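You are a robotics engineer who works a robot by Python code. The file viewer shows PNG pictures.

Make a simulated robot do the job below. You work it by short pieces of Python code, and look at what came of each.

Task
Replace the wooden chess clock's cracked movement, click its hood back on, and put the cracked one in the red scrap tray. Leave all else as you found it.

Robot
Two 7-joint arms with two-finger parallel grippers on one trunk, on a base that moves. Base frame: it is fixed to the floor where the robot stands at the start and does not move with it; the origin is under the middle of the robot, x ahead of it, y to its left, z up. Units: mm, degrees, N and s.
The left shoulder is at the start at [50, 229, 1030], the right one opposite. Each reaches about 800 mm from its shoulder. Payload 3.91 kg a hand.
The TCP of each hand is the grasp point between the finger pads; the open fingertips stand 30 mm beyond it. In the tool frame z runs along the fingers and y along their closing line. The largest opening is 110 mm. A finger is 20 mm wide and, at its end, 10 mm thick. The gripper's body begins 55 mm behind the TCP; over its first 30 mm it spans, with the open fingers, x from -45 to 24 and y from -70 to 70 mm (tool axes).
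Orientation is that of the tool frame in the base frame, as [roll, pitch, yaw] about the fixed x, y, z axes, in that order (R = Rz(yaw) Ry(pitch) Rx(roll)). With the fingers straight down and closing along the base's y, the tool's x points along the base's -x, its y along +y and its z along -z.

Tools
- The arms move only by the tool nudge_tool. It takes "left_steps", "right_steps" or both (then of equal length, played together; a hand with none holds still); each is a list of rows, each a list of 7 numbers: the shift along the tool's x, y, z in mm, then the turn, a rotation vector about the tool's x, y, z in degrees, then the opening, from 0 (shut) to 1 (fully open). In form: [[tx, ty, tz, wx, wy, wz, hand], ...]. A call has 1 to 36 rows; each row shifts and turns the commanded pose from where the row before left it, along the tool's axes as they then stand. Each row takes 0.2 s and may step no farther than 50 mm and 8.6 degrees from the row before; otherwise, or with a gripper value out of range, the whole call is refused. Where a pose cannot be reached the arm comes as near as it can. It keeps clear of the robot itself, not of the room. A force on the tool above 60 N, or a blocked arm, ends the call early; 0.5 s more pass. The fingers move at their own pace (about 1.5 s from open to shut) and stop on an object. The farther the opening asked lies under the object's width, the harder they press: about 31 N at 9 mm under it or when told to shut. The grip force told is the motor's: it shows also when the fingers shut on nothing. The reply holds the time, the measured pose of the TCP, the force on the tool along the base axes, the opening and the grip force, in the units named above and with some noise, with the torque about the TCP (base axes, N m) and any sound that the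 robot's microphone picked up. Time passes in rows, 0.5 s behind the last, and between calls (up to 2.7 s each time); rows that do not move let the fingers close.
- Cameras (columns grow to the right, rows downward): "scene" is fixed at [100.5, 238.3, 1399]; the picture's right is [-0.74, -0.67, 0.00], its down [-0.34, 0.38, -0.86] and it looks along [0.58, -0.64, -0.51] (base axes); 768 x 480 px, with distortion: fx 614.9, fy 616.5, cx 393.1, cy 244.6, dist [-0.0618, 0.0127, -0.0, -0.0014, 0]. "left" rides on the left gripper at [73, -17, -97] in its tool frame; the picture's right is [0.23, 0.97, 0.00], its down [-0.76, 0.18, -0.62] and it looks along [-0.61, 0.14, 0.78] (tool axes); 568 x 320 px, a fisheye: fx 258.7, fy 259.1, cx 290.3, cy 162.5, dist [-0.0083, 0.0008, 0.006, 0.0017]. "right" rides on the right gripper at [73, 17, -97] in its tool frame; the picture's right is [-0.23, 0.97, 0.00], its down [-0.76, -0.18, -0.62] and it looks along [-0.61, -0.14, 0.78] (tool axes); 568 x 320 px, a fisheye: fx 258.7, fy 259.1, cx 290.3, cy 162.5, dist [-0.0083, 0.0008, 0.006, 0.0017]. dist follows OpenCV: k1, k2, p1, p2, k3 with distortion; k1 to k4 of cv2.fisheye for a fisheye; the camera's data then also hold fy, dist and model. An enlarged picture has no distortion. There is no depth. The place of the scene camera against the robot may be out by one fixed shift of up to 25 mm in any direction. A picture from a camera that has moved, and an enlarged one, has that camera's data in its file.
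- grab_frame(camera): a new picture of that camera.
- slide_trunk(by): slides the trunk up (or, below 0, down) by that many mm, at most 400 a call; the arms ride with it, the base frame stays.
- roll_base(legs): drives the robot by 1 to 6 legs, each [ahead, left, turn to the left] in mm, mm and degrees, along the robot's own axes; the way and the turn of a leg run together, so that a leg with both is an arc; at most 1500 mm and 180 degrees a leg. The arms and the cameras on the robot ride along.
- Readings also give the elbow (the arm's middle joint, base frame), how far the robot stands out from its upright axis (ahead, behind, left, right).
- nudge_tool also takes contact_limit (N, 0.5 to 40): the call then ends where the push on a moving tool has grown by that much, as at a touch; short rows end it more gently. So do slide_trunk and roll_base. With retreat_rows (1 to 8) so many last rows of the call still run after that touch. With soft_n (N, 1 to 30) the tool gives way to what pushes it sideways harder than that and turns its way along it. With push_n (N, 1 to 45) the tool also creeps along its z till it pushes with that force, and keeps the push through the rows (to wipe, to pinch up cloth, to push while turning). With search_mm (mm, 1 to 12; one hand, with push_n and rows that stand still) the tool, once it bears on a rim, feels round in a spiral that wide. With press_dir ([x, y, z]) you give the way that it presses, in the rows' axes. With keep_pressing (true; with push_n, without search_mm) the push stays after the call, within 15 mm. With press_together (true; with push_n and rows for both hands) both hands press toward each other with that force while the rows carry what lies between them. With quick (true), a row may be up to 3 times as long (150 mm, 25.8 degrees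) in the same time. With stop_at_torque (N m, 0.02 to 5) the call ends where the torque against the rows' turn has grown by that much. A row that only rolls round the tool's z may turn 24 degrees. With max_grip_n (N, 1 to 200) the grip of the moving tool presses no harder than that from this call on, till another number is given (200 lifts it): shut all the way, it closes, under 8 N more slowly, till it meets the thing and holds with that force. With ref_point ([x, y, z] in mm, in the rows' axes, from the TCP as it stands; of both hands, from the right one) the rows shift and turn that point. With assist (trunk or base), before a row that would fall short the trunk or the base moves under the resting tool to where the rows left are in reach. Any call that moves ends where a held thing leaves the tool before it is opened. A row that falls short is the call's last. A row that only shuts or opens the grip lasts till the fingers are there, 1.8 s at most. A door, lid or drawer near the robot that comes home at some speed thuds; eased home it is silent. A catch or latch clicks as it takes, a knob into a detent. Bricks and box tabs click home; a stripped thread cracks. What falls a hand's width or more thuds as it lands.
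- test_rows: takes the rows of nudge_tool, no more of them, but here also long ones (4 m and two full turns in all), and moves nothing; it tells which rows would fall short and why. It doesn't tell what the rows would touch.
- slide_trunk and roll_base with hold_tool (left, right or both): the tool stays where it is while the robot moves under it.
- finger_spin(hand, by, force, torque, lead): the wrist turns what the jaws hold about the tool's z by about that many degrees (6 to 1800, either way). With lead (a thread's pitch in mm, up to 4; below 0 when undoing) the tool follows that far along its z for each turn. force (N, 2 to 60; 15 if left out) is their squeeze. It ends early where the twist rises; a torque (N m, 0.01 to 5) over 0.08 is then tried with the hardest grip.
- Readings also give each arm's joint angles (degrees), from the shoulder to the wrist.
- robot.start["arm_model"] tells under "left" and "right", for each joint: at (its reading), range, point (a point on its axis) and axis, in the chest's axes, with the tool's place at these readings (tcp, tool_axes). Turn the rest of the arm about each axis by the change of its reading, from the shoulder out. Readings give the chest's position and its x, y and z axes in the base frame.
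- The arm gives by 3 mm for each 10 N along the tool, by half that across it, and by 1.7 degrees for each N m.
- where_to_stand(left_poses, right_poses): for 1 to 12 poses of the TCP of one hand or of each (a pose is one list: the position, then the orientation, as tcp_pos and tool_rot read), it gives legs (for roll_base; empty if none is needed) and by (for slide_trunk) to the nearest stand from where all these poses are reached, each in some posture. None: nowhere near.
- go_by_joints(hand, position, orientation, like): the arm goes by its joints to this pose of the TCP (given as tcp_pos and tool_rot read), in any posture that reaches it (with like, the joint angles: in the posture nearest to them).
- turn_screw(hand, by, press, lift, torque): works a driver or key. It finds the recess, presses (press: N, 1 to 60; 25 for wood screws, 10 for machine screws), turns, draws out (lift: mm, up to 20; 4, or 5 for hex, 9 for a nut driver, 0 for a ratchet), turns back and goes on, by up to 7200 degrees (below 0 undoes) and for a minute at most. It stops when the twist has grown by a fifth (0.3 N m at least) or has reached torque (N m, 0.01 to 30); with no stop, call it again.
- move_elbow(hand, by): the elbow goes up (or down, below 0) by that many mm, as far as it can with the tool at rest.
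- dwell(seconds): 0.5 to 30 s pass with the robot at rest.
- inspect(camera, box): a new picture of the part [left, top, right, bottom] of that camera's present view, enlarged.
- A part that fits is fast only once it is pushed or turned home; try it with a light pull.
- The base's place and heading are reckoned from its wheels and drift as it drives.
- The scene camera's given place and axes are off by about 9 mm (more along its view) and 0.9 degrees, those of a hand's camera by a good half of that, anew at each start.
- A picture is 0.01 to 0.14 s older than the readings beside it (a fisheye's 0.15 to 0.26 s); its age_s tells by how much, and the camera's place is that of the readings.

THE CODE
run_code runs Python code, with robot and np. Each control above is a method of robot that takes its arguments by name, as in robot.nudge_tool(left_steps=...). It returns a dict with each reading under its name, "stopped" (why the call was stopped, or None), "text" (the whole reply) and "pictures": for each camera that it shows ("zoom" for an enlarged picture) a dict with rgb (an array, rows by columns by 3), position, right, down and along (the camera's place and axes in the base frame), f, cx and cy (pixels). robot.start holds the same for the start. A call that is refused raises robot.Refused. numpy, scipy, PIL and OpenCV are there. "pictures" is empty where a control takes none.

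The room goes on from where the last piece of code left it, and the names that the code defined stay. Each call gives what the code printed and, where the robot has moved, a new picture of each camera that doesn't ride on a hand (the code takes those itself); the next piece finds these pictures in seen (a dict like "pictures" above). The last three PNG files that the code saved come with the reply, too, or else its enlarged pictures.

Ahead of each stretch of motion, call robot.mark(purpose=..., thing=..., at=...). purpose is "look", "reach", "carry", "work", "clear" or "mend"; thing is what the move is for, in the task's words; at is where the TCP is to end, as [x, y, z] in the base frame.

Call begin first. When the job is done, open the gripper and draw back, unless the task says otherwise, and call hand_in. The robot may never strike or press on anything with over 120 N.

Request:
begin()

```text
The code runs in /workdir/runs/start0.
time_s: 0.0
left_tcp_pos: [481.6, 3.2, 1008.3]
left_tool_rot: [180.0, 0.0, 180.0]
left_contact_force: [0.2, -0.4, 1.2]
left_ft_torque: [-0.04, 0.0, 0.0]
left_grip_width: 110.1
left_finger_force: 0.1
left_joint angles: [106.9, 9.5, -83.1, 72.9, -76.6, 103.8, -113.9]
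left_elbow: [344.5, 261.8, 1120.7]
right_tcp_pos: [289.1, -382.8, 997.2]
right_tool_rot: [180.0, 0.0, -180.0]
right_contact_force: [-0.3, -0.1, -0.3]
right_ft_torque: [-0.01, 0.0, 0.0]
right_grip_width: 109.9
right_finger_force: 0.0
right_joint angles: [22.8, 115.9, -4.2, 123.3, 121.0, -92.9, 28.0]
right_elbow: [17.3, -509.2, 1161.1]
trunk travel left (down, up): [-250.0, 253.0]
robot x, y, heading: [3.2, -2.4, -0.0]
stands out: [526.0, 295.0, 324.0, 581.0]
chest position: [0.6, 0.1, 1030.2]
chest axes: [[1.0, 0.0, 0.0], [0.0, 1.0, 0.0], [0.0, 0.0, 1.0]]
at 0 s; pictures: scene
```

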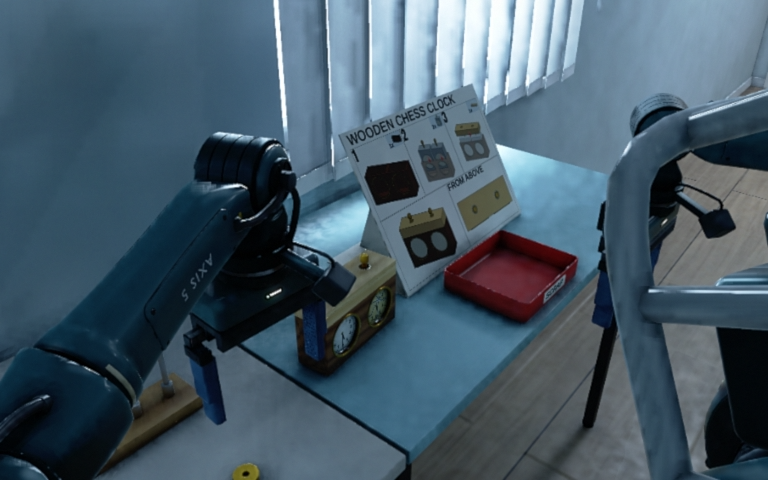

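```python
from PIL import Image
print(robot.start.keys())
for k,v in robot.start.items():
    if k not in ('pictures','text'): print(k,v)
def save(p,name,s=1):
    im=Image.fromarray(p['rgb'])
    if s!=1: im=im.resize((int(im.width*s),int(im.height*s)),Image.LANCZOS)
    im.save(name)
r=robot.inspect(camera='scene',box=[330,75,530,300]); p=r['pictures']['zoom']; print({k:v for k,v in p.items() if k!='rgb'},p['rgb'].shape); save(p,'a.png')
for c in ('left','right'):
    r=robot.grab_frame(camera=c); p=r['pictures'][c]; save(p,c+'.png',2); print({k:v for k,v in p.items() if k!='rgb'})
```

```text
dict_keys(['stopped', 'text', 'time_s', 'left_tcp_pos', 'left_tool_rot', 'left_contact_force', 'left_ft_torque', 'left_grip_width', 'left_finger_force', 'left_joint angles', 'left_elbow', 'right_tcp_pos', 'right_tool_rot', 'right_contact_force', 'right_ft_torque', 'right_grip_width', 'right_finger_force', 'right_joint angles', 'right_elbow', 'trunk travel left (down, up)', 'robot x, y, heading', 'stands out', 'chest position', 'chest axes', 'pictures', 'arm_model'])
stopped None
time_s 0.0
left_tcp_pos [481.6, 3.2, 1008.3]
left_tool_rot [180.0, 0.0, 180.0]
left_contact_force [0.2, -0.4, 1.2]
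left_ft_torque [-0.04, 0.0, 0.0]
left_grip_width 110.1
left_finger_force 0.1
left_joint angles [106.9, 9.5, -83.1, 72.9, -76.6, 103.8, -113.9]
left_elbow [344.5, 261.8, 1120.7]
right_tcp_pos [289.1, -382.8, 997.2]
right_tool_rot [180.0, 0.0, -180.0]
right_contact_force [-0.3, -0.1, -0.3]
right_ft_torque [-0.01, 0.0, 0.0]
right_grip_width 109.9
right_finger_force 0.0
right_joint angles [22.8, 115.9, -4.2, 123.3, 121.0, -92.9, 28.0]
right_elbow [17.3, -509.2, 1161.1]
trunk travel left (down, up) [-250.0, 253.0]
robot x, y, heading [3.2, -2.4, -0.0]
stands out [526.0, 295.0, 324.0, 581.0]
chest position [0.6, 0.1, 1030.2]
chest axes [[1.0, 0.0, 0.0], [0.0, 1.0, 0.0], [0.0, 0.0, 1.0]]
arm_model {'left': {'at': [106.85, 9.47, -83.12, 72.9, -76.56, 103.82, -113.93], 'range': [[-66.0, 170.0], [-23.0, 147.0], [-147.0, 147.0], [2.0, 144.0], [-164.0, 164.0], [-115.0, 115.0], [-172.0, 172.0]], 'point': [[50.0, 164.6, 0.0], [50.0, 229.0, 0.0], [137.8, 244.3, 26.6], [345.1, 260.4, 91.9], [400.2, 184.1, 119.3], [480.6, 3.1, 168.0], [480.6, 3.1, 113.0]], 'axis': [[0.0, -1.0, 0.0], [-0.2899, 0.0, 0.9571], [-0.944, -0.1646, -0.2859], [0.3067, -0.1181, -0.9445], [-0.3939, 0.8876, -0.2389], [0.914, 0.4057, 0.0], [0.0, 0.0, 1.0]], 'slides': [False, False, False, False, False, False, False], 'tcp': [480.6, 3.1, -22.0], 'tool_axes': [[-1.0, 0.0, 0.0], [0.0, 1.0, 0.0], [0.0, 0.0, -1.0]]}, 'right': {'at': [22.77, 115.86, -4.19, 123.34, 121.04, -92.89, 27.95], 'range': [[-66.0, 170.0], [-23.0, 147.0], [-147.0, 147.0], [2.0, 144.0], [-164.0, 164.0], [-115.0, 115.0], [-172.0, 172.0]], 'point': [[50.0, -164.6, 0.0], [50.0, -229.0, 0.0], [34.3, -312.7, 37.4], [16.6, -508.6, 131.2], [108.8, -479.1, 146.4], [288.8, -383.6, 156.7], [288.9, -383.6, 101.7]], 'axis': [[0.0, -1.0, 0.0], [-0.9221, 0.0, -0.387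], [-0.1688, -0.8998, 0.4022], [-0.2799, 0.435, 0.8558], [0.8823, 0.4679, 0.0507], [0.4685, -0.8835, -0.0002], [0.0002, 0.0003, -1.0]], 'slides': [False, False, False, False, False, False, False], 'tcp': [288.9, -383.6, -33.3], 'tool_axes': [[-1.0, 0.0003, -0.0002], [0.0003, 1.0, 0.0003], [0.0002, 0.0003, -1.0]]}}
{'position': array([ 100.5,  238.3, 1399. ]), 'right': array([-0.7423, -0.67  ,  0.    ]), 'down': array([-0.3401,  0.3768, -0.8616]), 'along': array([ 0.5773, -0.6396, -0.5076]), 'f': 1305.7, 'cx': 304.5, 'cy': 362.1, 'age_s': 0.117} (480, 768, 3)
{'position': array([ 406.9,  -15.4, 1106.6]), 'right': array([-2.266e-01,  9.740e-01,  1.000e-04]), 'down': array([0.7618, 0.1772, 0.6231]), 'along': array([ 0.6068,  0.1412, -0.7822]), 'f': 258.7, 'cx': 290.3, 'cy': 162.5, 'fy': 259.1, 'dist': array([-0.0083,  0.0008,  0.006 ,  0.0017]), 'model': 'fisheye', 'age_s': 0.203}
{'position': array([ 216.5, -366.6, 1094.1]), 'right': array([0.2285, 0.9736, 0.0019]), 'down': array([ 0.7604, -0.1796,  0.6241]), 'along': array([ 0.6079, -0.1412, -0.7813]), 'f': 258.7, 'cx': 290.3, 'cy': 162.5, 'fy': 259.1, 'dist': array([-0.0083,  0.0008,  0.006 ,  0.0017]), 'model': 'fisheye', 'age_s': 0.238}
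at 0 s; pictures: a.png, left.png, right.png
```

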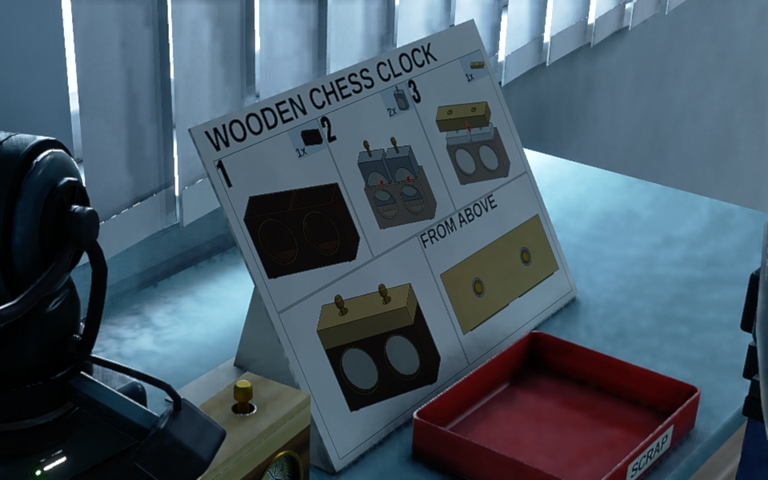

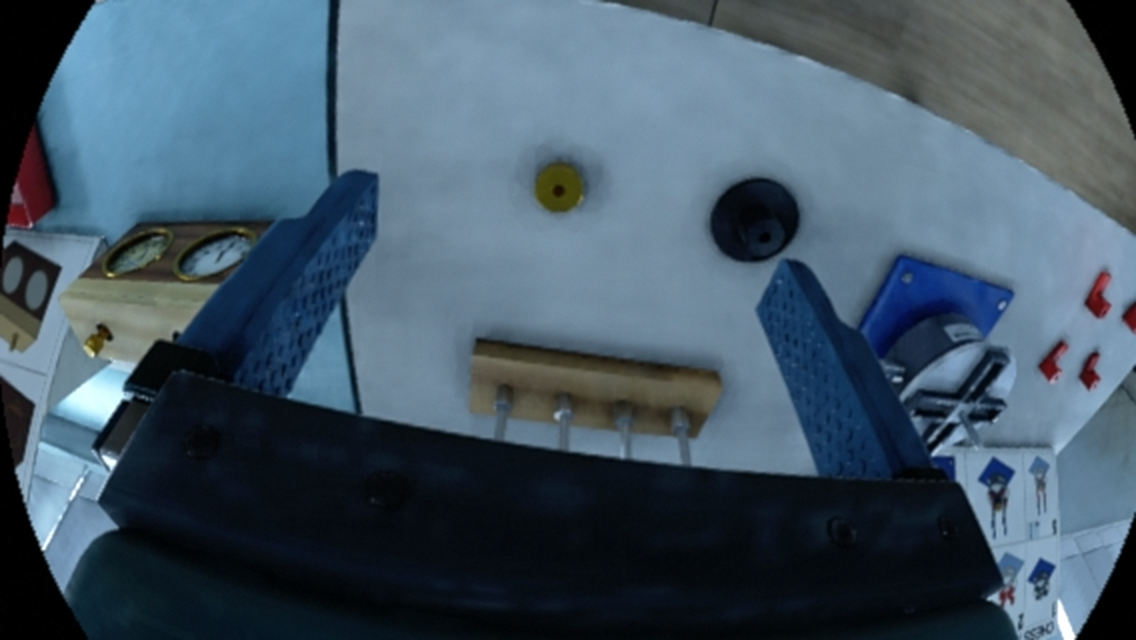

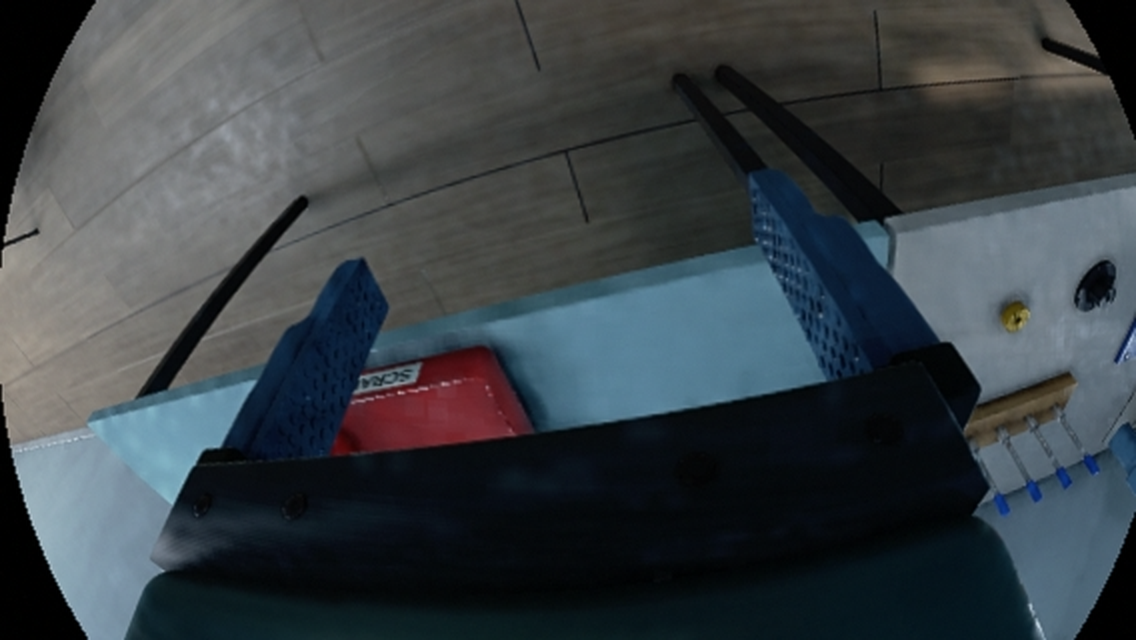

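```python
def zoom(cam,box,name):
    r=robot.inspect(camera=cam,box=box); p=r['pictures']['zoom']; save(p,name); return p
z1=zoom('scene',[395,90,505,190],'a.png')
z2=zoom('scene',[270,230,420,380],'b.png')
z3=zoom('left',[0,90,150,230],'c.png')
```

```text
at 0 s; pictures: a.png, b.png, c.png
```

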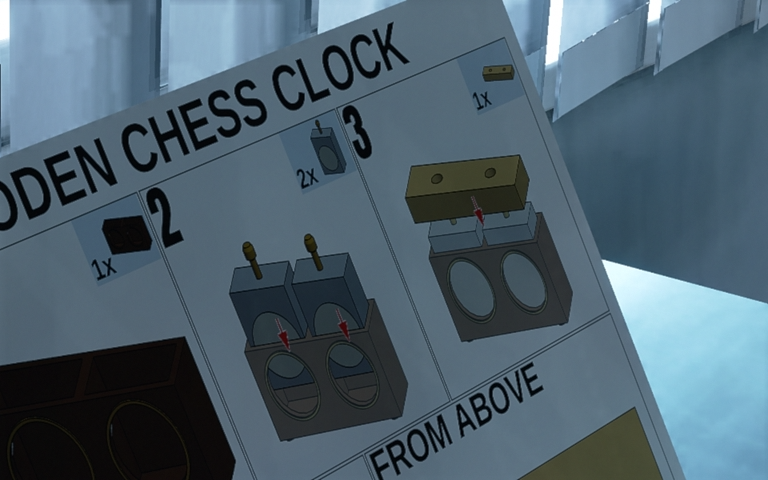

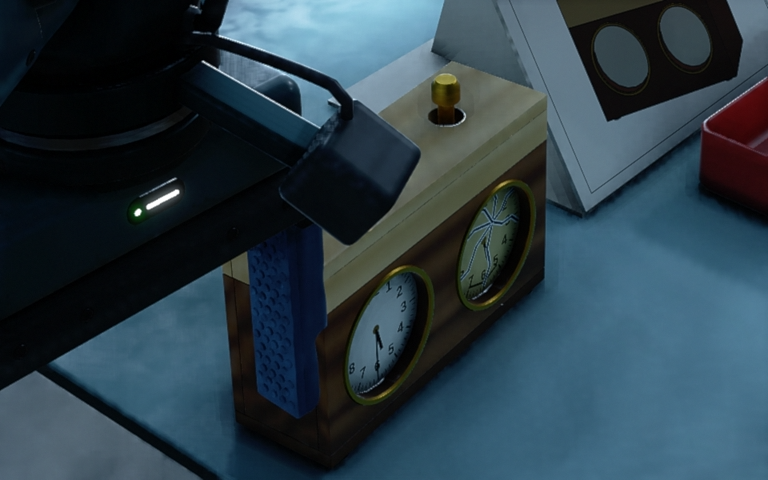

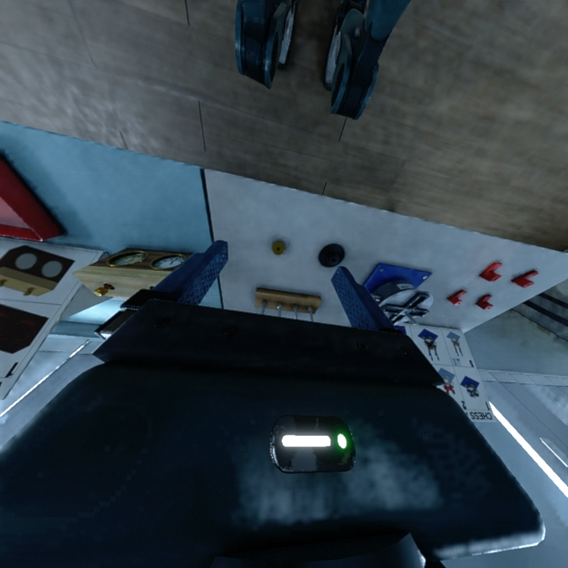

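```python
def info(p): print({k:(np.round(v,4) if isinstance(v,np.ndarray) else v) for k,v in p.items() if k!='rgb'},p['rgb'].shape)
info(z3); info(z2)
z4=zoom('scene',[270,210,380,290],'a.png')
z5=zoom('left',[25,100,145,200],'b.png'); info(z5)
z6=zoom('scene',[90,330,330,480],'c.png')
```

```text
{'position': array([ 406.9,  -15.4, 1106.6]), 'right': array([-2.266e-01,  9.740e-01,  1.000e-04]), 'down': array([0.7618, 0.1772, 0.6231]), 'along': array([ 0.6068,  0.1412, -0.7822]), 'f': 132.4, 'cx': 283.8, 'cy': 283.8, 'age_s': 0.203} (568, 568, 3)
{'position': array([ 100.5,  238.3, 1399. ]), 'right': array([-0.7423, -0.67  ,  0.    ]), 'down': array([-0.3401,  0.3768, -0.8616]), 'along': array([ 0.5773, -0.6396, -0.5076]), 'f': 1963.0, 'cx': 538.1, 'cy': 46.6, 'age_s': 0.117} (480, 768, 3)
{'position': array([ 406.9,  -15.4, 1106.6]), 'right': array([-2.266e-01,  9.740e-01,  1.000e-04]), 'down': array([0.7618, 0.1772, 0.6231]), 'along': array([ 0.6068,  0.1412, -0.7822]), 'f': 531.2, 'cx': 903.5, 'cy': 327.6, 'age_s': 0.203} (568, 568, 3)
at 0 s; pictures: a.png, b.png, c.png
```

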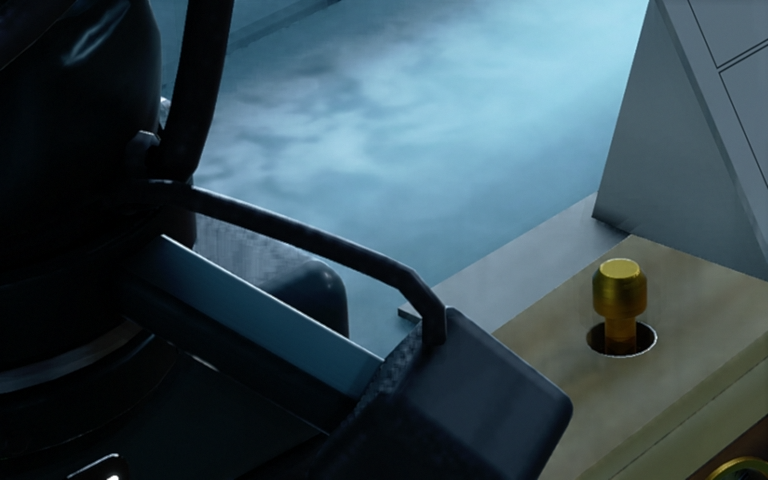

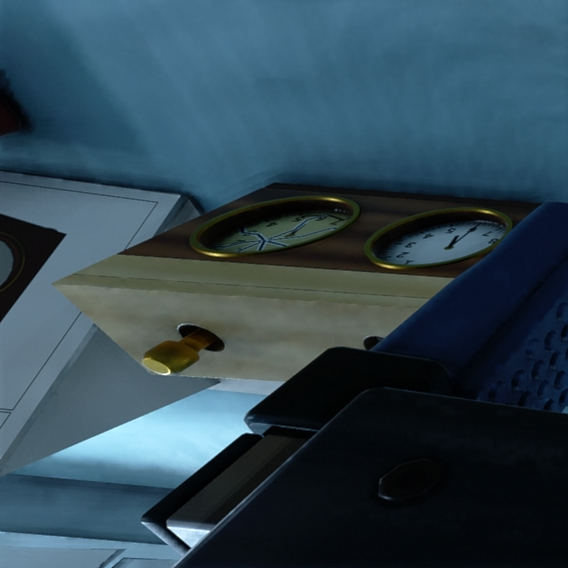

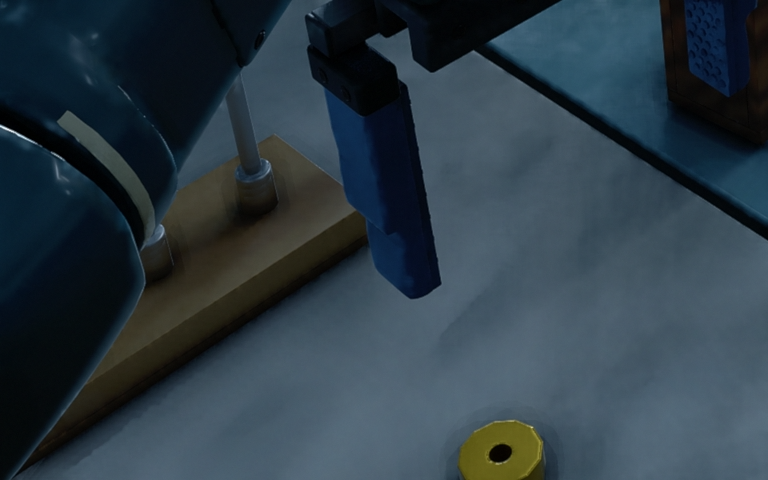

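```python
import cv2
from scipy.spatial.transform import Rotation as Rot
np.set_printoptions(precision=1,suppress=True)
def ray(p,u,v):
    if 'dist' in p and p.get('dist') is not None:
        K=np.array([[p['f'],0,p['cx']],[0,p.get('fy',p['f']),p['cy']],[0,0,1.]])
        pt=np.array([[[u,v]]],float)
        if p.get('model')=='fisheye':
            xd=(u-p['cx'])/p['f']; yd=(v-p['cy'])/p['fy']; td=np.hypot(xd,yd); t=td; k=p['dist']
            for _ in range(30): t=td/(1+k[0]*t**2+k[1]*t**4+k[2]*t**6+k[3]*t**8)
            d=np.array([np.sin(t)*xd/max(td,1e-9),np.sin(t)*yd/max(td,1e-9),np.cos(t)])
        else:
            x,y=cv2.undistortPoints(pt,K,np.array(p['dist'],float))[0,0]; d=np.array([x,y,1])
    else:
        d=np.array([(u-p['cx'])/p['f'],(v-p['cy'])/p['f'],1])
    w=d[0]*p['right']+d[1]*p['down']+d[2]*p['along']
    return np.array(p['position'],float),w/np.linalg.norm(w)
def tri(*obs):
    A=np.zeros((3,3));b=np.zeros(3);rs=[]
    for p,u,v in obs:
        o,d=ray(p,u,v);M=np.eye(3)-np.outer(d,d);A+=M;b+=M@o;rs.append((o,M))
    X=np.linalg.solve(A,b)
    return X,[round(float(np.linalg.norm(M@(X-o))),1) for o,M in rs]
def onz(p,u,v,z):
    o,d=ray(p,u,v);return o+d*(z-o[2])/d[2]
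def onplane(p,u,v,p0,n):
    o,d=ray(p,u,v);return o+d*np.dot(np.array(p0)-o,n)/np.dot(d,n)
def proj(p,X):
    d=np.array(X,float)-p['position'];c=np.array([d@p['right'],d@p['down'],d@p['along']])
    if p.get('model')=='fisheye':
        r=np.hypot(c[0],c[1]);t=np.arctan2(r,c[2]);k=p['dist'];td=t*(1+k[0]*t**2+k[1]*t**4+k[2]*t**6+k[3]*t**8)
        return np.array([p['cx']+p['f']*td*c[0]/r,p['cy']+p['fy']*td*c[1]/r])
    if p.get('dist') is not None:
        K=np.array([[p['f'],0,p['cx']],[0,p.get('fy',p['f']),p['cy']],[0,0,1.]])
        return cv2.projectPoints(c.reshape(1,3),np.zeros(3),np.zeros(3),K,np.array(p['dist'],float))[0].ravel()
    return np.array([p['cx']+p['f']*c[0]/c[2],p['cy']+p['f']*c[1]/c[2]])
print('knob',tri((z2,445,79),(z5,157,367)))
print('hole',tri((z2,447,117),(z5,201,337)))
print('hood top front right',tri((z2,547,95),(z5,53,284)))
print('hood bottom front right',tri((z2,546,141),(z5,121,254)))
print('case bottom front right',tri((z2,545,281),(z5,272,184)))
print('dial L centre',tri((z2,377,329),(z5,451,245)))
S0=robot.start['pictures']['scene']; info(S0)
L0=robot.grab_frame(camera='left')['pictures']['left'];R0=robot.grab_frame(camera='right')['pictures']['right']
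print('yellow',tri((z6,500,452),(L0,279.5,95),(R0,508,160)))
print('table corner',tri((S0,409,452),(R0,444,111.5)))
print('tray corner',tri((S0,524,305),(R0,244,191)))
```

```text
knob (array([ 628. , -286.5,  943.1]), [1.9, 1.9])
hole (array([ 621. , -279.8,  929.3]), [1.7, 1.7])
hood top front right (array([ 605.6, -328.1,  925.4]), [1.0, 1.0])
hood bottom front right (array([ 602.9, -324.1,  903.7]), [0.7, 0.7])
case bottom front right (array([ 594.9, -314.4,  836.7]), [2.3, 2.3])
dial L centre (array([ 567.3, -182.9,  899.2]), [1.1, 1.1])
{'position': array([ 100.5,  238.3, 1399. ]), 'right': array([-0.7, -0.7,  0. ]), 'down': array([-0.3,  0.4, -0.9]), 'along': array([ 0.6, -0.6, -0.5]), 'f': 614.9, 'cx': 393.1, 'cy': 244.6, 'fy': 616.5, 'dist': array([-0.1,  0. , -0. , -0. ,  0. ]), 'model': 'radial', 'age_s': 0.117} (480, 768, 3)
yellow (array([545.6,  -0.9, 797.6]), [8.4, 4.5, 4.9])
table corner (array([ 431.9, -168.5,  778.2]), [10.8, 10.8])
tray corner (array([ 482.7, -504.5,  806.7]), [2.5, 2.5])
at 0 s; pictures: none, as the robot has not moved
```

```python
zr1=zoom('right',[160,150,290,240],'a.png')
zs1=zoom('scene',[430,220,600,335],'b.png')
zr2=zoom('right',[420,80,560,220],'c.png')
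info(zr1);info(zs1);info(zr2)
```

```text
{'position': array([ 216.5, -366.6, 1094.1]), 'right': array([0.2, 1. , 0. ]), 'down': array([ 0.8, -0.2,  0.6]), 'along': array([ 0.6, -0.1, -0.8]), 'f': 994.4, 'cx': 568.8, 'cy': 141.3, 'age_s': 0.238} (568, 568, 3)
{'position': array([ 100.5,  238.3, 1399. ]), 'right': array([-0.7, -0.7,  0. ]), 'down': array([-0.3,  0.4, -0.9]), 'along': array([ 0.6, -0.6, -0.5]), 'f': 2550.0, 'cx': -125.9, 'cy': 102.5, 'age_s': 0.117} (480, 768, 3)
{'position': array([ 216.5, -366.6, 1094.1]), 'right': array([0.2, 1. , 0. ]), 'down': array([ 0.8, -0.2,  0.6]), 'along': array([ 0.6, -0.1, -0.8]), 'f': 449.7, 'cx': -247.3, 'cy': 324.2, 'age_s': 0.238} (568, 568, 3)
at 0 s; pictures: a.png, b.png, c.png
```

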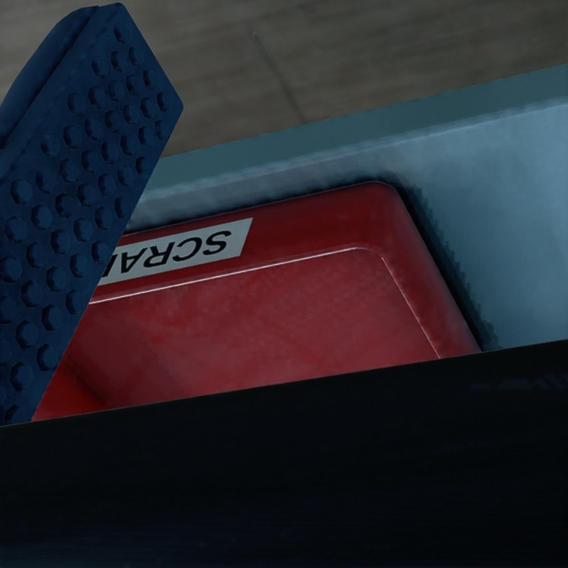

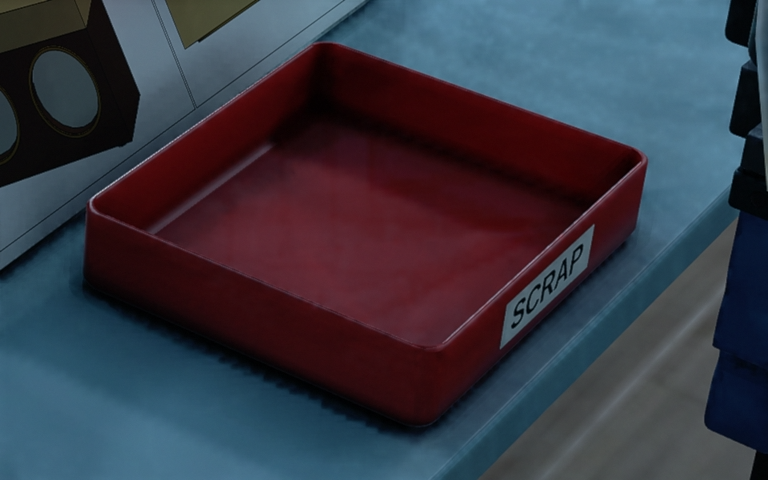

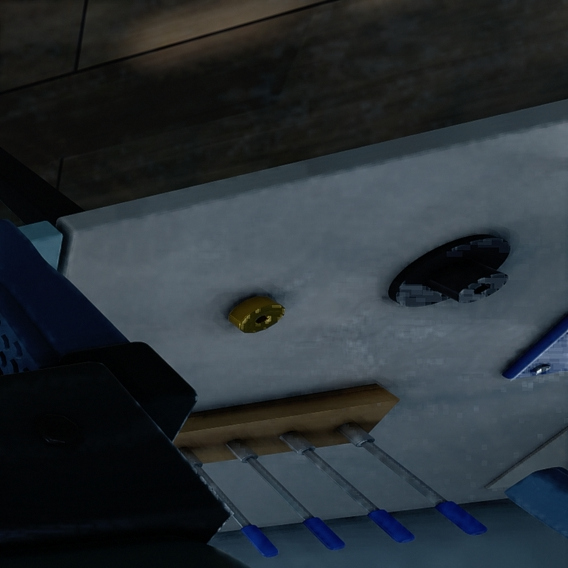

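```python
print('label top left',tri((zr1,240,256),(zs1,506,305)))
print('label bot left',tri((zr1,253,218),(zs1,500,349)))
print('tray top corner',tri((zr1,372,250),(zs1,433,349)))
print('tray bot corner',tri((zr1,385,183),(zs1,425,426)))
print('yellow',tri((z6,500,452),(zr2,261,319)), tri((L0,279.5,95),(zr2,261,319)), tri((L0,279.5,95),(z6,500,452)))
for z in (770,785,800):
    print(z,'case FL',onz(z2,331,468,z),'FR',onz(z2,545,281,z),'BL',onz(z2,236,420,z),'| left cam FR',onz(z5,272,184,z))
    print('  sheet FL',onz(z2,585,214,z),'sheet R',onz(S0,521,213,z),'tray',onz(zs1,84,285,z),onz(zs1,425,426,z),onz(zs1,637,235,z))
# finger check in the scene picture
for X in ([481.6,3.2+60,978.3],[481.6,3.2-60,978.3],[289.1,-382.8+60,967.2],[289.1,-382.8-60,967.2]):
    print(X,proj(S0,X),proj(z6,X),proj(z2,X),proj(zs1,X))
```

```text
label top left (array([ 482.3, -573.2,  793.9]), [2.8, 2.8])
label bot left (array([ 481.1, -572.3,  772.3]), [3.2, 3.2])
tray top corner (array([ 480.2, -510.6,  806.7]), [2.7, 2.7])
tray bot corner (array([ 477.6, -509.4,  769.8]), [3.7, 3.7])
yellow (array([547.4,  -1.7, 798.8]), [6.1, 6.1]) (array([544.1,   1.6, 792.9]), [0.6, 0.6]) (array([535.6,   2.5, 819.2]), [3.8, 3.8])
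770 case FL [ 629.6 -204.9  770. ] FR [ 650.8 -376.8  770. ] BL [ 687.7 -197.1  770. ] | left cam FR [ 644.2 -392.3  770. ]
  sheet FL [ 674.8 -436.6  770. ] sheet R [ 697.6 -846.3  770. ] tray [ 644.  -499.6  770. ] [ 481.6 -512.7  770. ] [ 484.9 -696.   770. ]
785 case FL [ 617.  -194.4  785. ] FR [ 637.7 -362.1  785. ] BL [ 673.7 -186.7  785. ] | left cam FR [ 633.6 -375.5  785. ]
  sheet FL [ 661.1 -420.5  785. ] sheet R [ 683.4 -820.4  785. ] tray [ 631. -482.  785.] [ 472.5 -494.8  785. ] [ 475.7 -673.7  785. ]
800 case FL [ 604.4 -183.8  800. ] FR [ 624.5 -347.4  800. ] BL [ 659.7 -176.3  800. ] | left cam FR [ 623.  -358.7  800. ]
  sheet FL [ 647.4 -404.4  800. ] sheet R [ 669.2 -794.6  800. ] tray [ 618.1 -464.4  800. ] [ 463.4 -476.9  800. ] [ 466.5 -651.4  800. ]
[481.6, 63.2, 978.3] [208.2 431.3] [382.8 319.1] [-57.7 647.1] [-899.8  882.6]
[481.6, -56.8, 978.3] [309.2 364.8] [700.9 108.3] [269.4 430.4] [-474.9  601.1]
[289.1, -322.8, 967.2] [602.2 330.4] [1617.9    3.2] [1212.3  322.3] [749.9 460.6]
[289.1, -442.8, 967.2] [644.7 285.5] [1753.  -136.8] [1351.2  178.4] [930.4 273.7]
at 0 s; pictures: none, as the robot has not moved
```

```python
zl2=zoom('left',[220,150,380,250],'a.png'); info(zl2)
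for z in (780,800):
    print(z,'rack L0',onz(L0,238,170,z),onz(L0,360,187,z),onz(L0,235,206,z),onz(L0,349,218,z))
    print('  rack scene',onz(z6,275,135,z),onz(z6,368,215,z),onz(z6,368,243,z))
    print('  rack right',onz(zr2,378,385,z),onz(zr2,399,401,z))
    print('  table edge',onz(S0,409,452,z),onz(S0,243,347,z),onz(R0,444,114,z),onz(R0,46,211,z),onz(S0,500,145,z),onz(S0,300,208,z))
print('rack corner',tri((zr2,399,401),(L0,361,192)))
print('driver base',tri((zr2,357,436),(L0,340,208)))
for x in (650,670,690):
    print('tips',x,[onplane(zr2,u,v,[x,0,0],[1,0,0]) for u,v in ((272,553),(340,547),(410,540),(482,531))])
print('sheet top-left', [onplane(S0,338,134,[0,y,0],[0,1,0]) for y in (-380,-400,-420,-440)])
import inspect as _i
print([m for m in dir(robot) if not m.startswith('_')])
```

```text
{'position': array([ 406.9,  -15.4, 1106.6]), 'right': array([-0.2,  1. ,  0. ]), 'down': array([0.8, 0.2, 0.6]), 'along': array([ 0.6,  0.1, -0.8]), 'f': 850.4, 'cx': 247.0, 'cy': 149.0, 'age_s': 0.203} (568, 568, 3)
780 rack L0 [695.8 -38.2 780. ] [686.7 178.5 780. ] [788.1 -35.7 780. ] [773.2 192.1 780. ]
  rack scene [796.1 -49.1 780. ] [718.4 -49.2 780. ] [703.6 -39.6 780. ]
  rack right [681.8 171.  780. ] [714.8 207.1 780. ]
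  table edge [ 443.2 -171.6  780. ] [ 768.1 -153.7  780. ] [ 422.5 -172.   780. ] [  473.3 -1174.    780. ] [  946.7 -1137.7   780. ] [1063.5 -521.8  780. ]
800 rack L0 [678.1 -36.8 800. ] [669.5 166.6 800. ] [764.8 -34.4 800. ] [750.8 179.4 800. ]
  rack scene [773.7 -39.8 800. ] [698.4 -39.9 800. ] [684.1 -30.6 800. ]
  rack right [652.1 136.8 800. ] [683.1 170.6 800. ]
  table edge [ 432.1 -158.4  800. ] [ 746.5 -141.   800. ] [ 409.4 -184.3  800. ] [  456.9 -1122.5   800. ] [  919.3 -1093.3   800. ] [1032.4 -497.3  800. ]
rack corner (array([684.5, 174.5, 797.5]), [1.7, 1.7])
driver base (array([719.6, 146.6, 808.6]), [1.4, 1.4])
tips 650 [array([650. , -59.5, 935.1]), array([650. , -14.8, 935.4]), array([650. ,  30. , 935.2]), array([650. ,  75.7, 933.8])]
tips 670 [array([670. , -45.3, 927.8]), array([670. ,   1.5, 928.1]), array([670. ,  48.3, 927.9]), array([670. ,  96.1, 926.4])]
tips 690 [array([690. , -31.1, 920.5]), array([690. ,  17.7, 920.8]), array([690. ,  66.6, 920.5]), array([690. , 116.5, 919. ])]
sheet top-left [array([ 774.1, -380. , 1062.1]), array([ 795.9, -400. , 1051.2]), array([ 817.6, -420. , 1040.3]), array([ 839.4, -440. , 1029.4])]
['Refused', 'start']
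at 0 s; pictures: a.png
```

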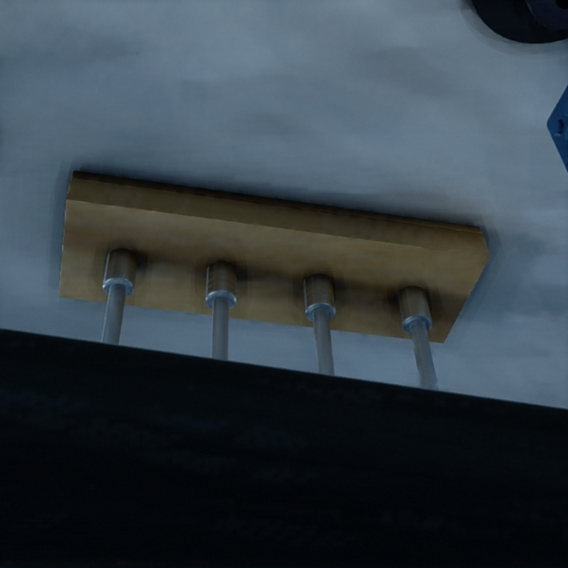

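```python
ST=dict(robot.start)
def upd(r):
    for k,v in r.items():
        if k not in ('pictures',): ST[k]=v
    return r
def Rm(rpy): return Rot.from_euler('xyz',rpy,degrees=True)
def rpy(R): return [float(x) for x in R.as_euler('xyz',degrees=True)]
def pose(h): return np.array(ST[h+'_tcp_pos'],float),Rm(ST[h+'_tool_rot'])
def Rdown(yaw):  # fingers down; yaw 0 = start orientation
    return Rot.from_euler('z',yaw,degrees=True)*Rm([180,0,180])
def Rside(yaw,tilt): # as Rdown, then fingers swung toward tool +x until they point 'tilt' below level
    return Rdown(yaw)*Rot.from_euler('y',90-tilt,degrees=True)
def to_rows(p0,R0,poses):
    rows=[];p,R=p0,R0
    for q,Q,g in poses:
        t=R.inv().apply(q-p);w=(R.inv()*Q).as_rotvec(degrees=True)
        rows.append([float(x) for x in t]+[float(x) for x in w]+[float(np.clip(g,0,1))]);p,R=q,Q
    return rows
def path(p0,R0,g0,wps,step=35,ang=7,n=None,blend=25,ease=True):
    # wps: list of (pos,R,opening); a smooth, eased path through them
    P=[np.array(p0,float)];Rs=[R0];G=[g0]
    for q,Q,g in wps:
        P.append(np.array(q,float));Rs.append(Q if Q is not None else Rs[-1]);G.append(G[-1] if g is None else g)
    L=[max(np.linalg.norm(P[i+1]-P[i])/step,(Rs[i].inv()*Rs[i+1]).magnitude()*57.296/ang,1e-3) for i in range(len(P)-1)]
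    C=np.r_[0,np.cumsum(L)]
    def at(s):
        i=min(max(np.searchsorted(C,s,side='right')-1,0),len(L)-1);f=(s-C[i])/L[i]
        return P[i]+f*(P[i+1]-P[i]),Rs[i]*Rot.from_rotvec(f*(Rs[i].inv()*Rs[i+1]).as_rotvec()),G[i]+f*(G[i+1]-G[i])
    def atb(s):
        for i in range(1,len(C)-1):
            b=min(blend/step,L[i-1]/2,L[i]/2)
            if b>1e-6 and abs(s-C[i])<b:
                f=(s-C[i]+b)/(2*b);a=at(C[i]-b)[0];c=at(C[i]+b)[0];q,Q,g=at(s)
                return (1-f)**2*a+2*f*(1-f)*P[i]+f*f*c,Q,g
        return at(s)
    if n is None: n=int(np.ceil(C[-1]))+(2 if ease and C[-1]>1.5 else 0)
    n=max(n,1);w=np.ones(n)
    if ease and n>=4: w[0]=w[-1]=0.35;w[1]=w[-2]=0.75
    s=np.cumsum(w)/w.sum()*C[-1]
    return [atb(x) for x in s]
GR={'left':1.0,'right':1.0}
def rows_for(h,wps,**k):
    p,R=pose(h);return to_rows(p,R,path(p,R,GR[h],wps,**k))
def show(r,hs=('left','right')):
    print('t',r.get('time_s'),'stopped',r.get('stopped'))
    for h in hs:
        print(h,r[h+'_tcp_pos'],r[h+'_tool_rot'],'F',r[h+'_contact_force'],'T',r[h+'_ft_torque'],'w',r[h+'_grip_width'],'gf',r[h+'_finger_force'],'j',r[h+'_joint angles'],'el',r[h+'_elbow'])
    std=('time_s','left_','right_','trunk travel','robot x','stands out','chest')
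    for l in r['text'].split('\n'):
        if l.strip() and not l.startswith(std): print('  >',l)
def nudge(left=None,right=None,**k):
    a={}
    if left is not None:a['left_steps']=left
    if right is not None:a['right_steps']=right
    r=upd(robot.nudge_tool(**a,**k))
    if left is not None:GR['left']=left[-1][6]
    if right is not None:GR['right']=right[-1][6]
    show(r,[h for h,x in (('left',left),('right',right)) if x is not None]);return r
RL=Rside(97,30);print(RL.as_matrix().round(2).tolist())
rl=rows_for('left',[([520,20,950],RL,1)]);print(len(rl))
print(robot.test_rows(left_steps=rl)['text'])
print(robot.where_to_stand(left_poses=[[650,-210,825]+rpy(RL)],right_poses=[[660,-280,905]+rpy(Rdown(97)),[665,-325,1010]+rpy(Rdown(97)),[555,-585,900]+rpy(Rdown(97)),[540,-300,830]+rpy(Rdown(97))])['text'])
```

```text
[[0.06, -0.99, 0.11], [-0.5, -0.12, -0.86], [0.87, 0.0, -0.5]]
18
every row is in reach
legs: [[150.0, -75.0, 0.0]]
by: 0.0
at 0 s; pictures: scene
```

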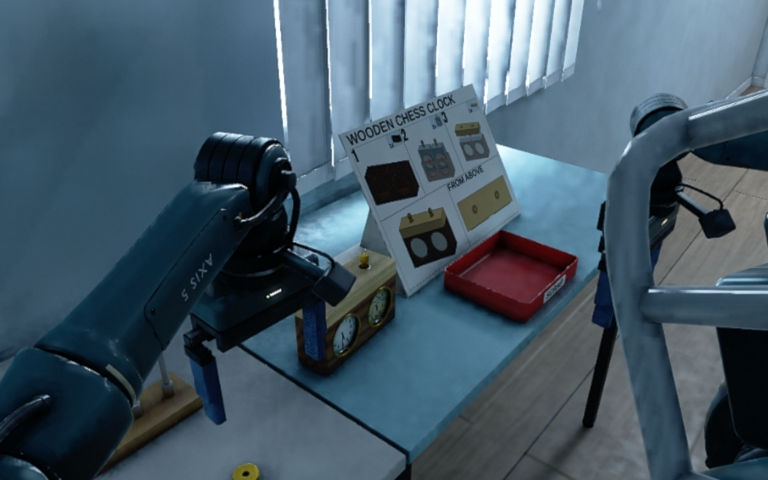

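```python
robot.mark(purpose='reach',thing="chess clock's case",at=[500,20,950])
rl=rows_for('left',[([500,20,950],RL,1)])
r=nudge(left=rl)
L1=robot.grab_frame(camera='left')['pictures']['left'];save(L1,'left.png',2)
```

```text
t 4.0 stopped None
left [498.8, 20.2, 949.0] [179.1, -59.9, -82.2] F [0.1, 0.4, 0.5] T [0.0, -0.02, 0.05] w 110.1 gf 0.0 j [81.3, 40.6, -75.1, 97.6, -62.9, 48.0, -37.2] el [296.8, 415.1, 995.7]
  > left joints allow a turn about the tool's z of: [140.0, -280.0]
at 4 s; pictures: scene, left.png
```

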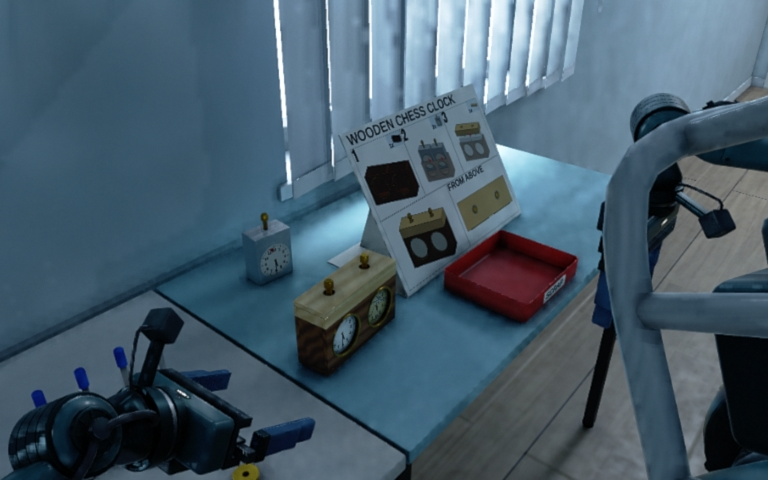

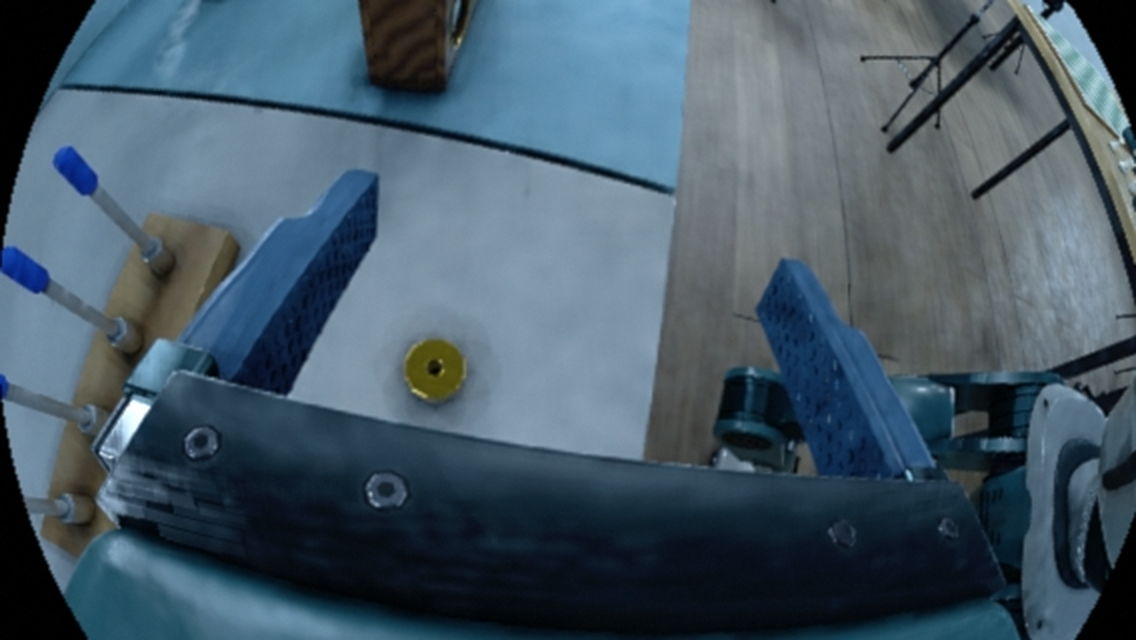

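```python
sp1=zoom('scene',[205,205,333,290],'a.png'); info(sp1)
ck1=zoom('scene',[250,240,450,380],'b.png'); info(ck1)
lz1=zoom('left',[165,2,255,62],'c.png'); info(lz1)
S1=seen['scene']
```

```text
{'position': array([ 100.5,  238.3, 1399. ]), 'right': array([-0.7, -0.7,  0. ]), 'down': array([-0.3,  0.4, -0.9]), 'along': array([ 0.6, -0.6, -0.5]), 'f': 3463.6, 'cx': 1085.4, 'cy': 223.6, 'age_s': 0.112} (480, 768, 3)
{'position': array([ 100.5,  238.3, 1399. ]), 'right': array([-0.7, -0.7,  0. ]), 'down': array([-0.3,  0.4, -0.9]), 'along': array([ 0.6, -0.6, -0.5]), 'f': 2102.1, 'cx': 532.1, 'cy': 15.6, 'age_s': 0.112} (480, 768, 3)
{'position': array([ 510.7,   69.5, 1061.8]), 'right': array([-1. , -0.2,  0.2]), 'down': array([-0.3,  0.9, -0.3]), 'along': array([-0.1, -0.4, -0.9]), 'f': 1194.5, 'cx': 740.8, 'cy': 1003.6, 'age_s': 0.197} (568, 568, 3)
at 4 s; pictures: a.png, b.png, c.png
```

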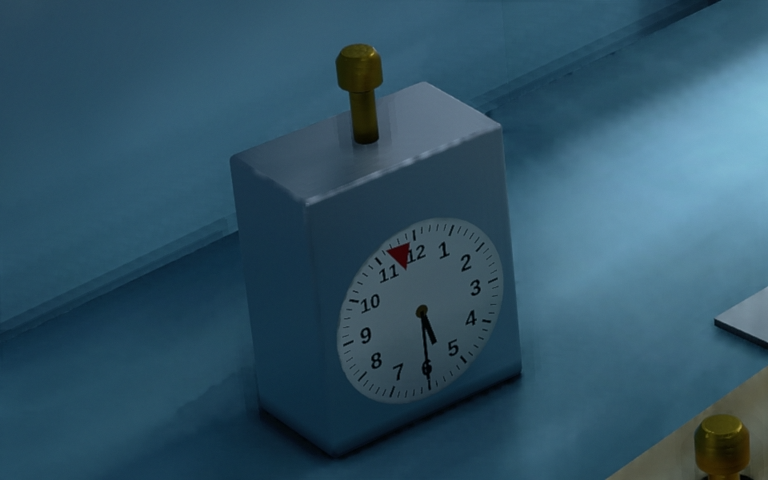

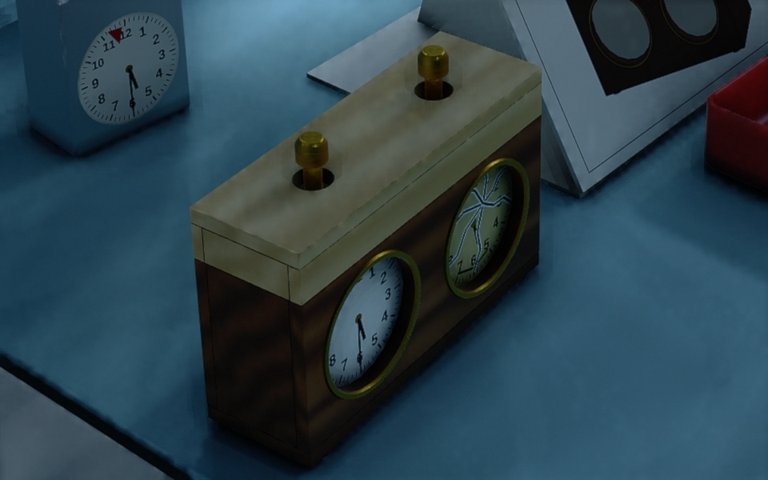

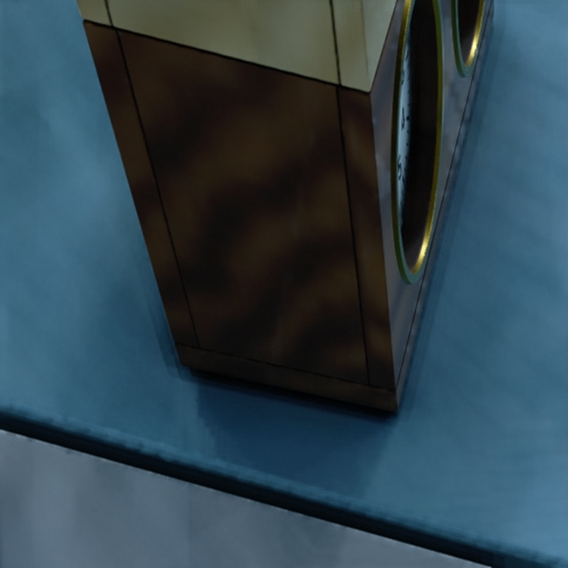

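```python
def toolpt(h,v,st=None):
    st=st or ST
    return np.array(st[h+'_tcp_pos'])+Rm(st[h+'_tool_rot']).apply(v)
ST1=dict(ST)
fa=zoom('left',[150,70,210,130],'a.png'); fb=zoom('left',[365,115,425,175],'b.png')
fs=zoom('scene',[180,355,330,465],'c.png')
for v in ([10,-55,30],[-10,-55,30],[10,55,30],[-10,55,30]):
    X=toolpt('left',v);print(v,proj(L1,X)*2,proj(fa,X),proj(fb,X),proj(fs,X))
```

```text
[10, -55, 30] [393.6 190.3] [449.5 275.7] [-1366.2  -120.8] [266.3 122.1]
[-10, -55, 30] [391. 251.] [451.  507.9] [-1364.5   134.6] [245.3 197.5]
[10, 55, 30] [763.7 266.8] [1825.   567.3] [147.1 200. ] [597.3 314.7]
[-10, 55, 30] [738.5 317.8] [1723.2  755.1] [ 35.1 406.6] [573.5 396.5]
at 4 s; pictures: a.png, b.png, c.png
```

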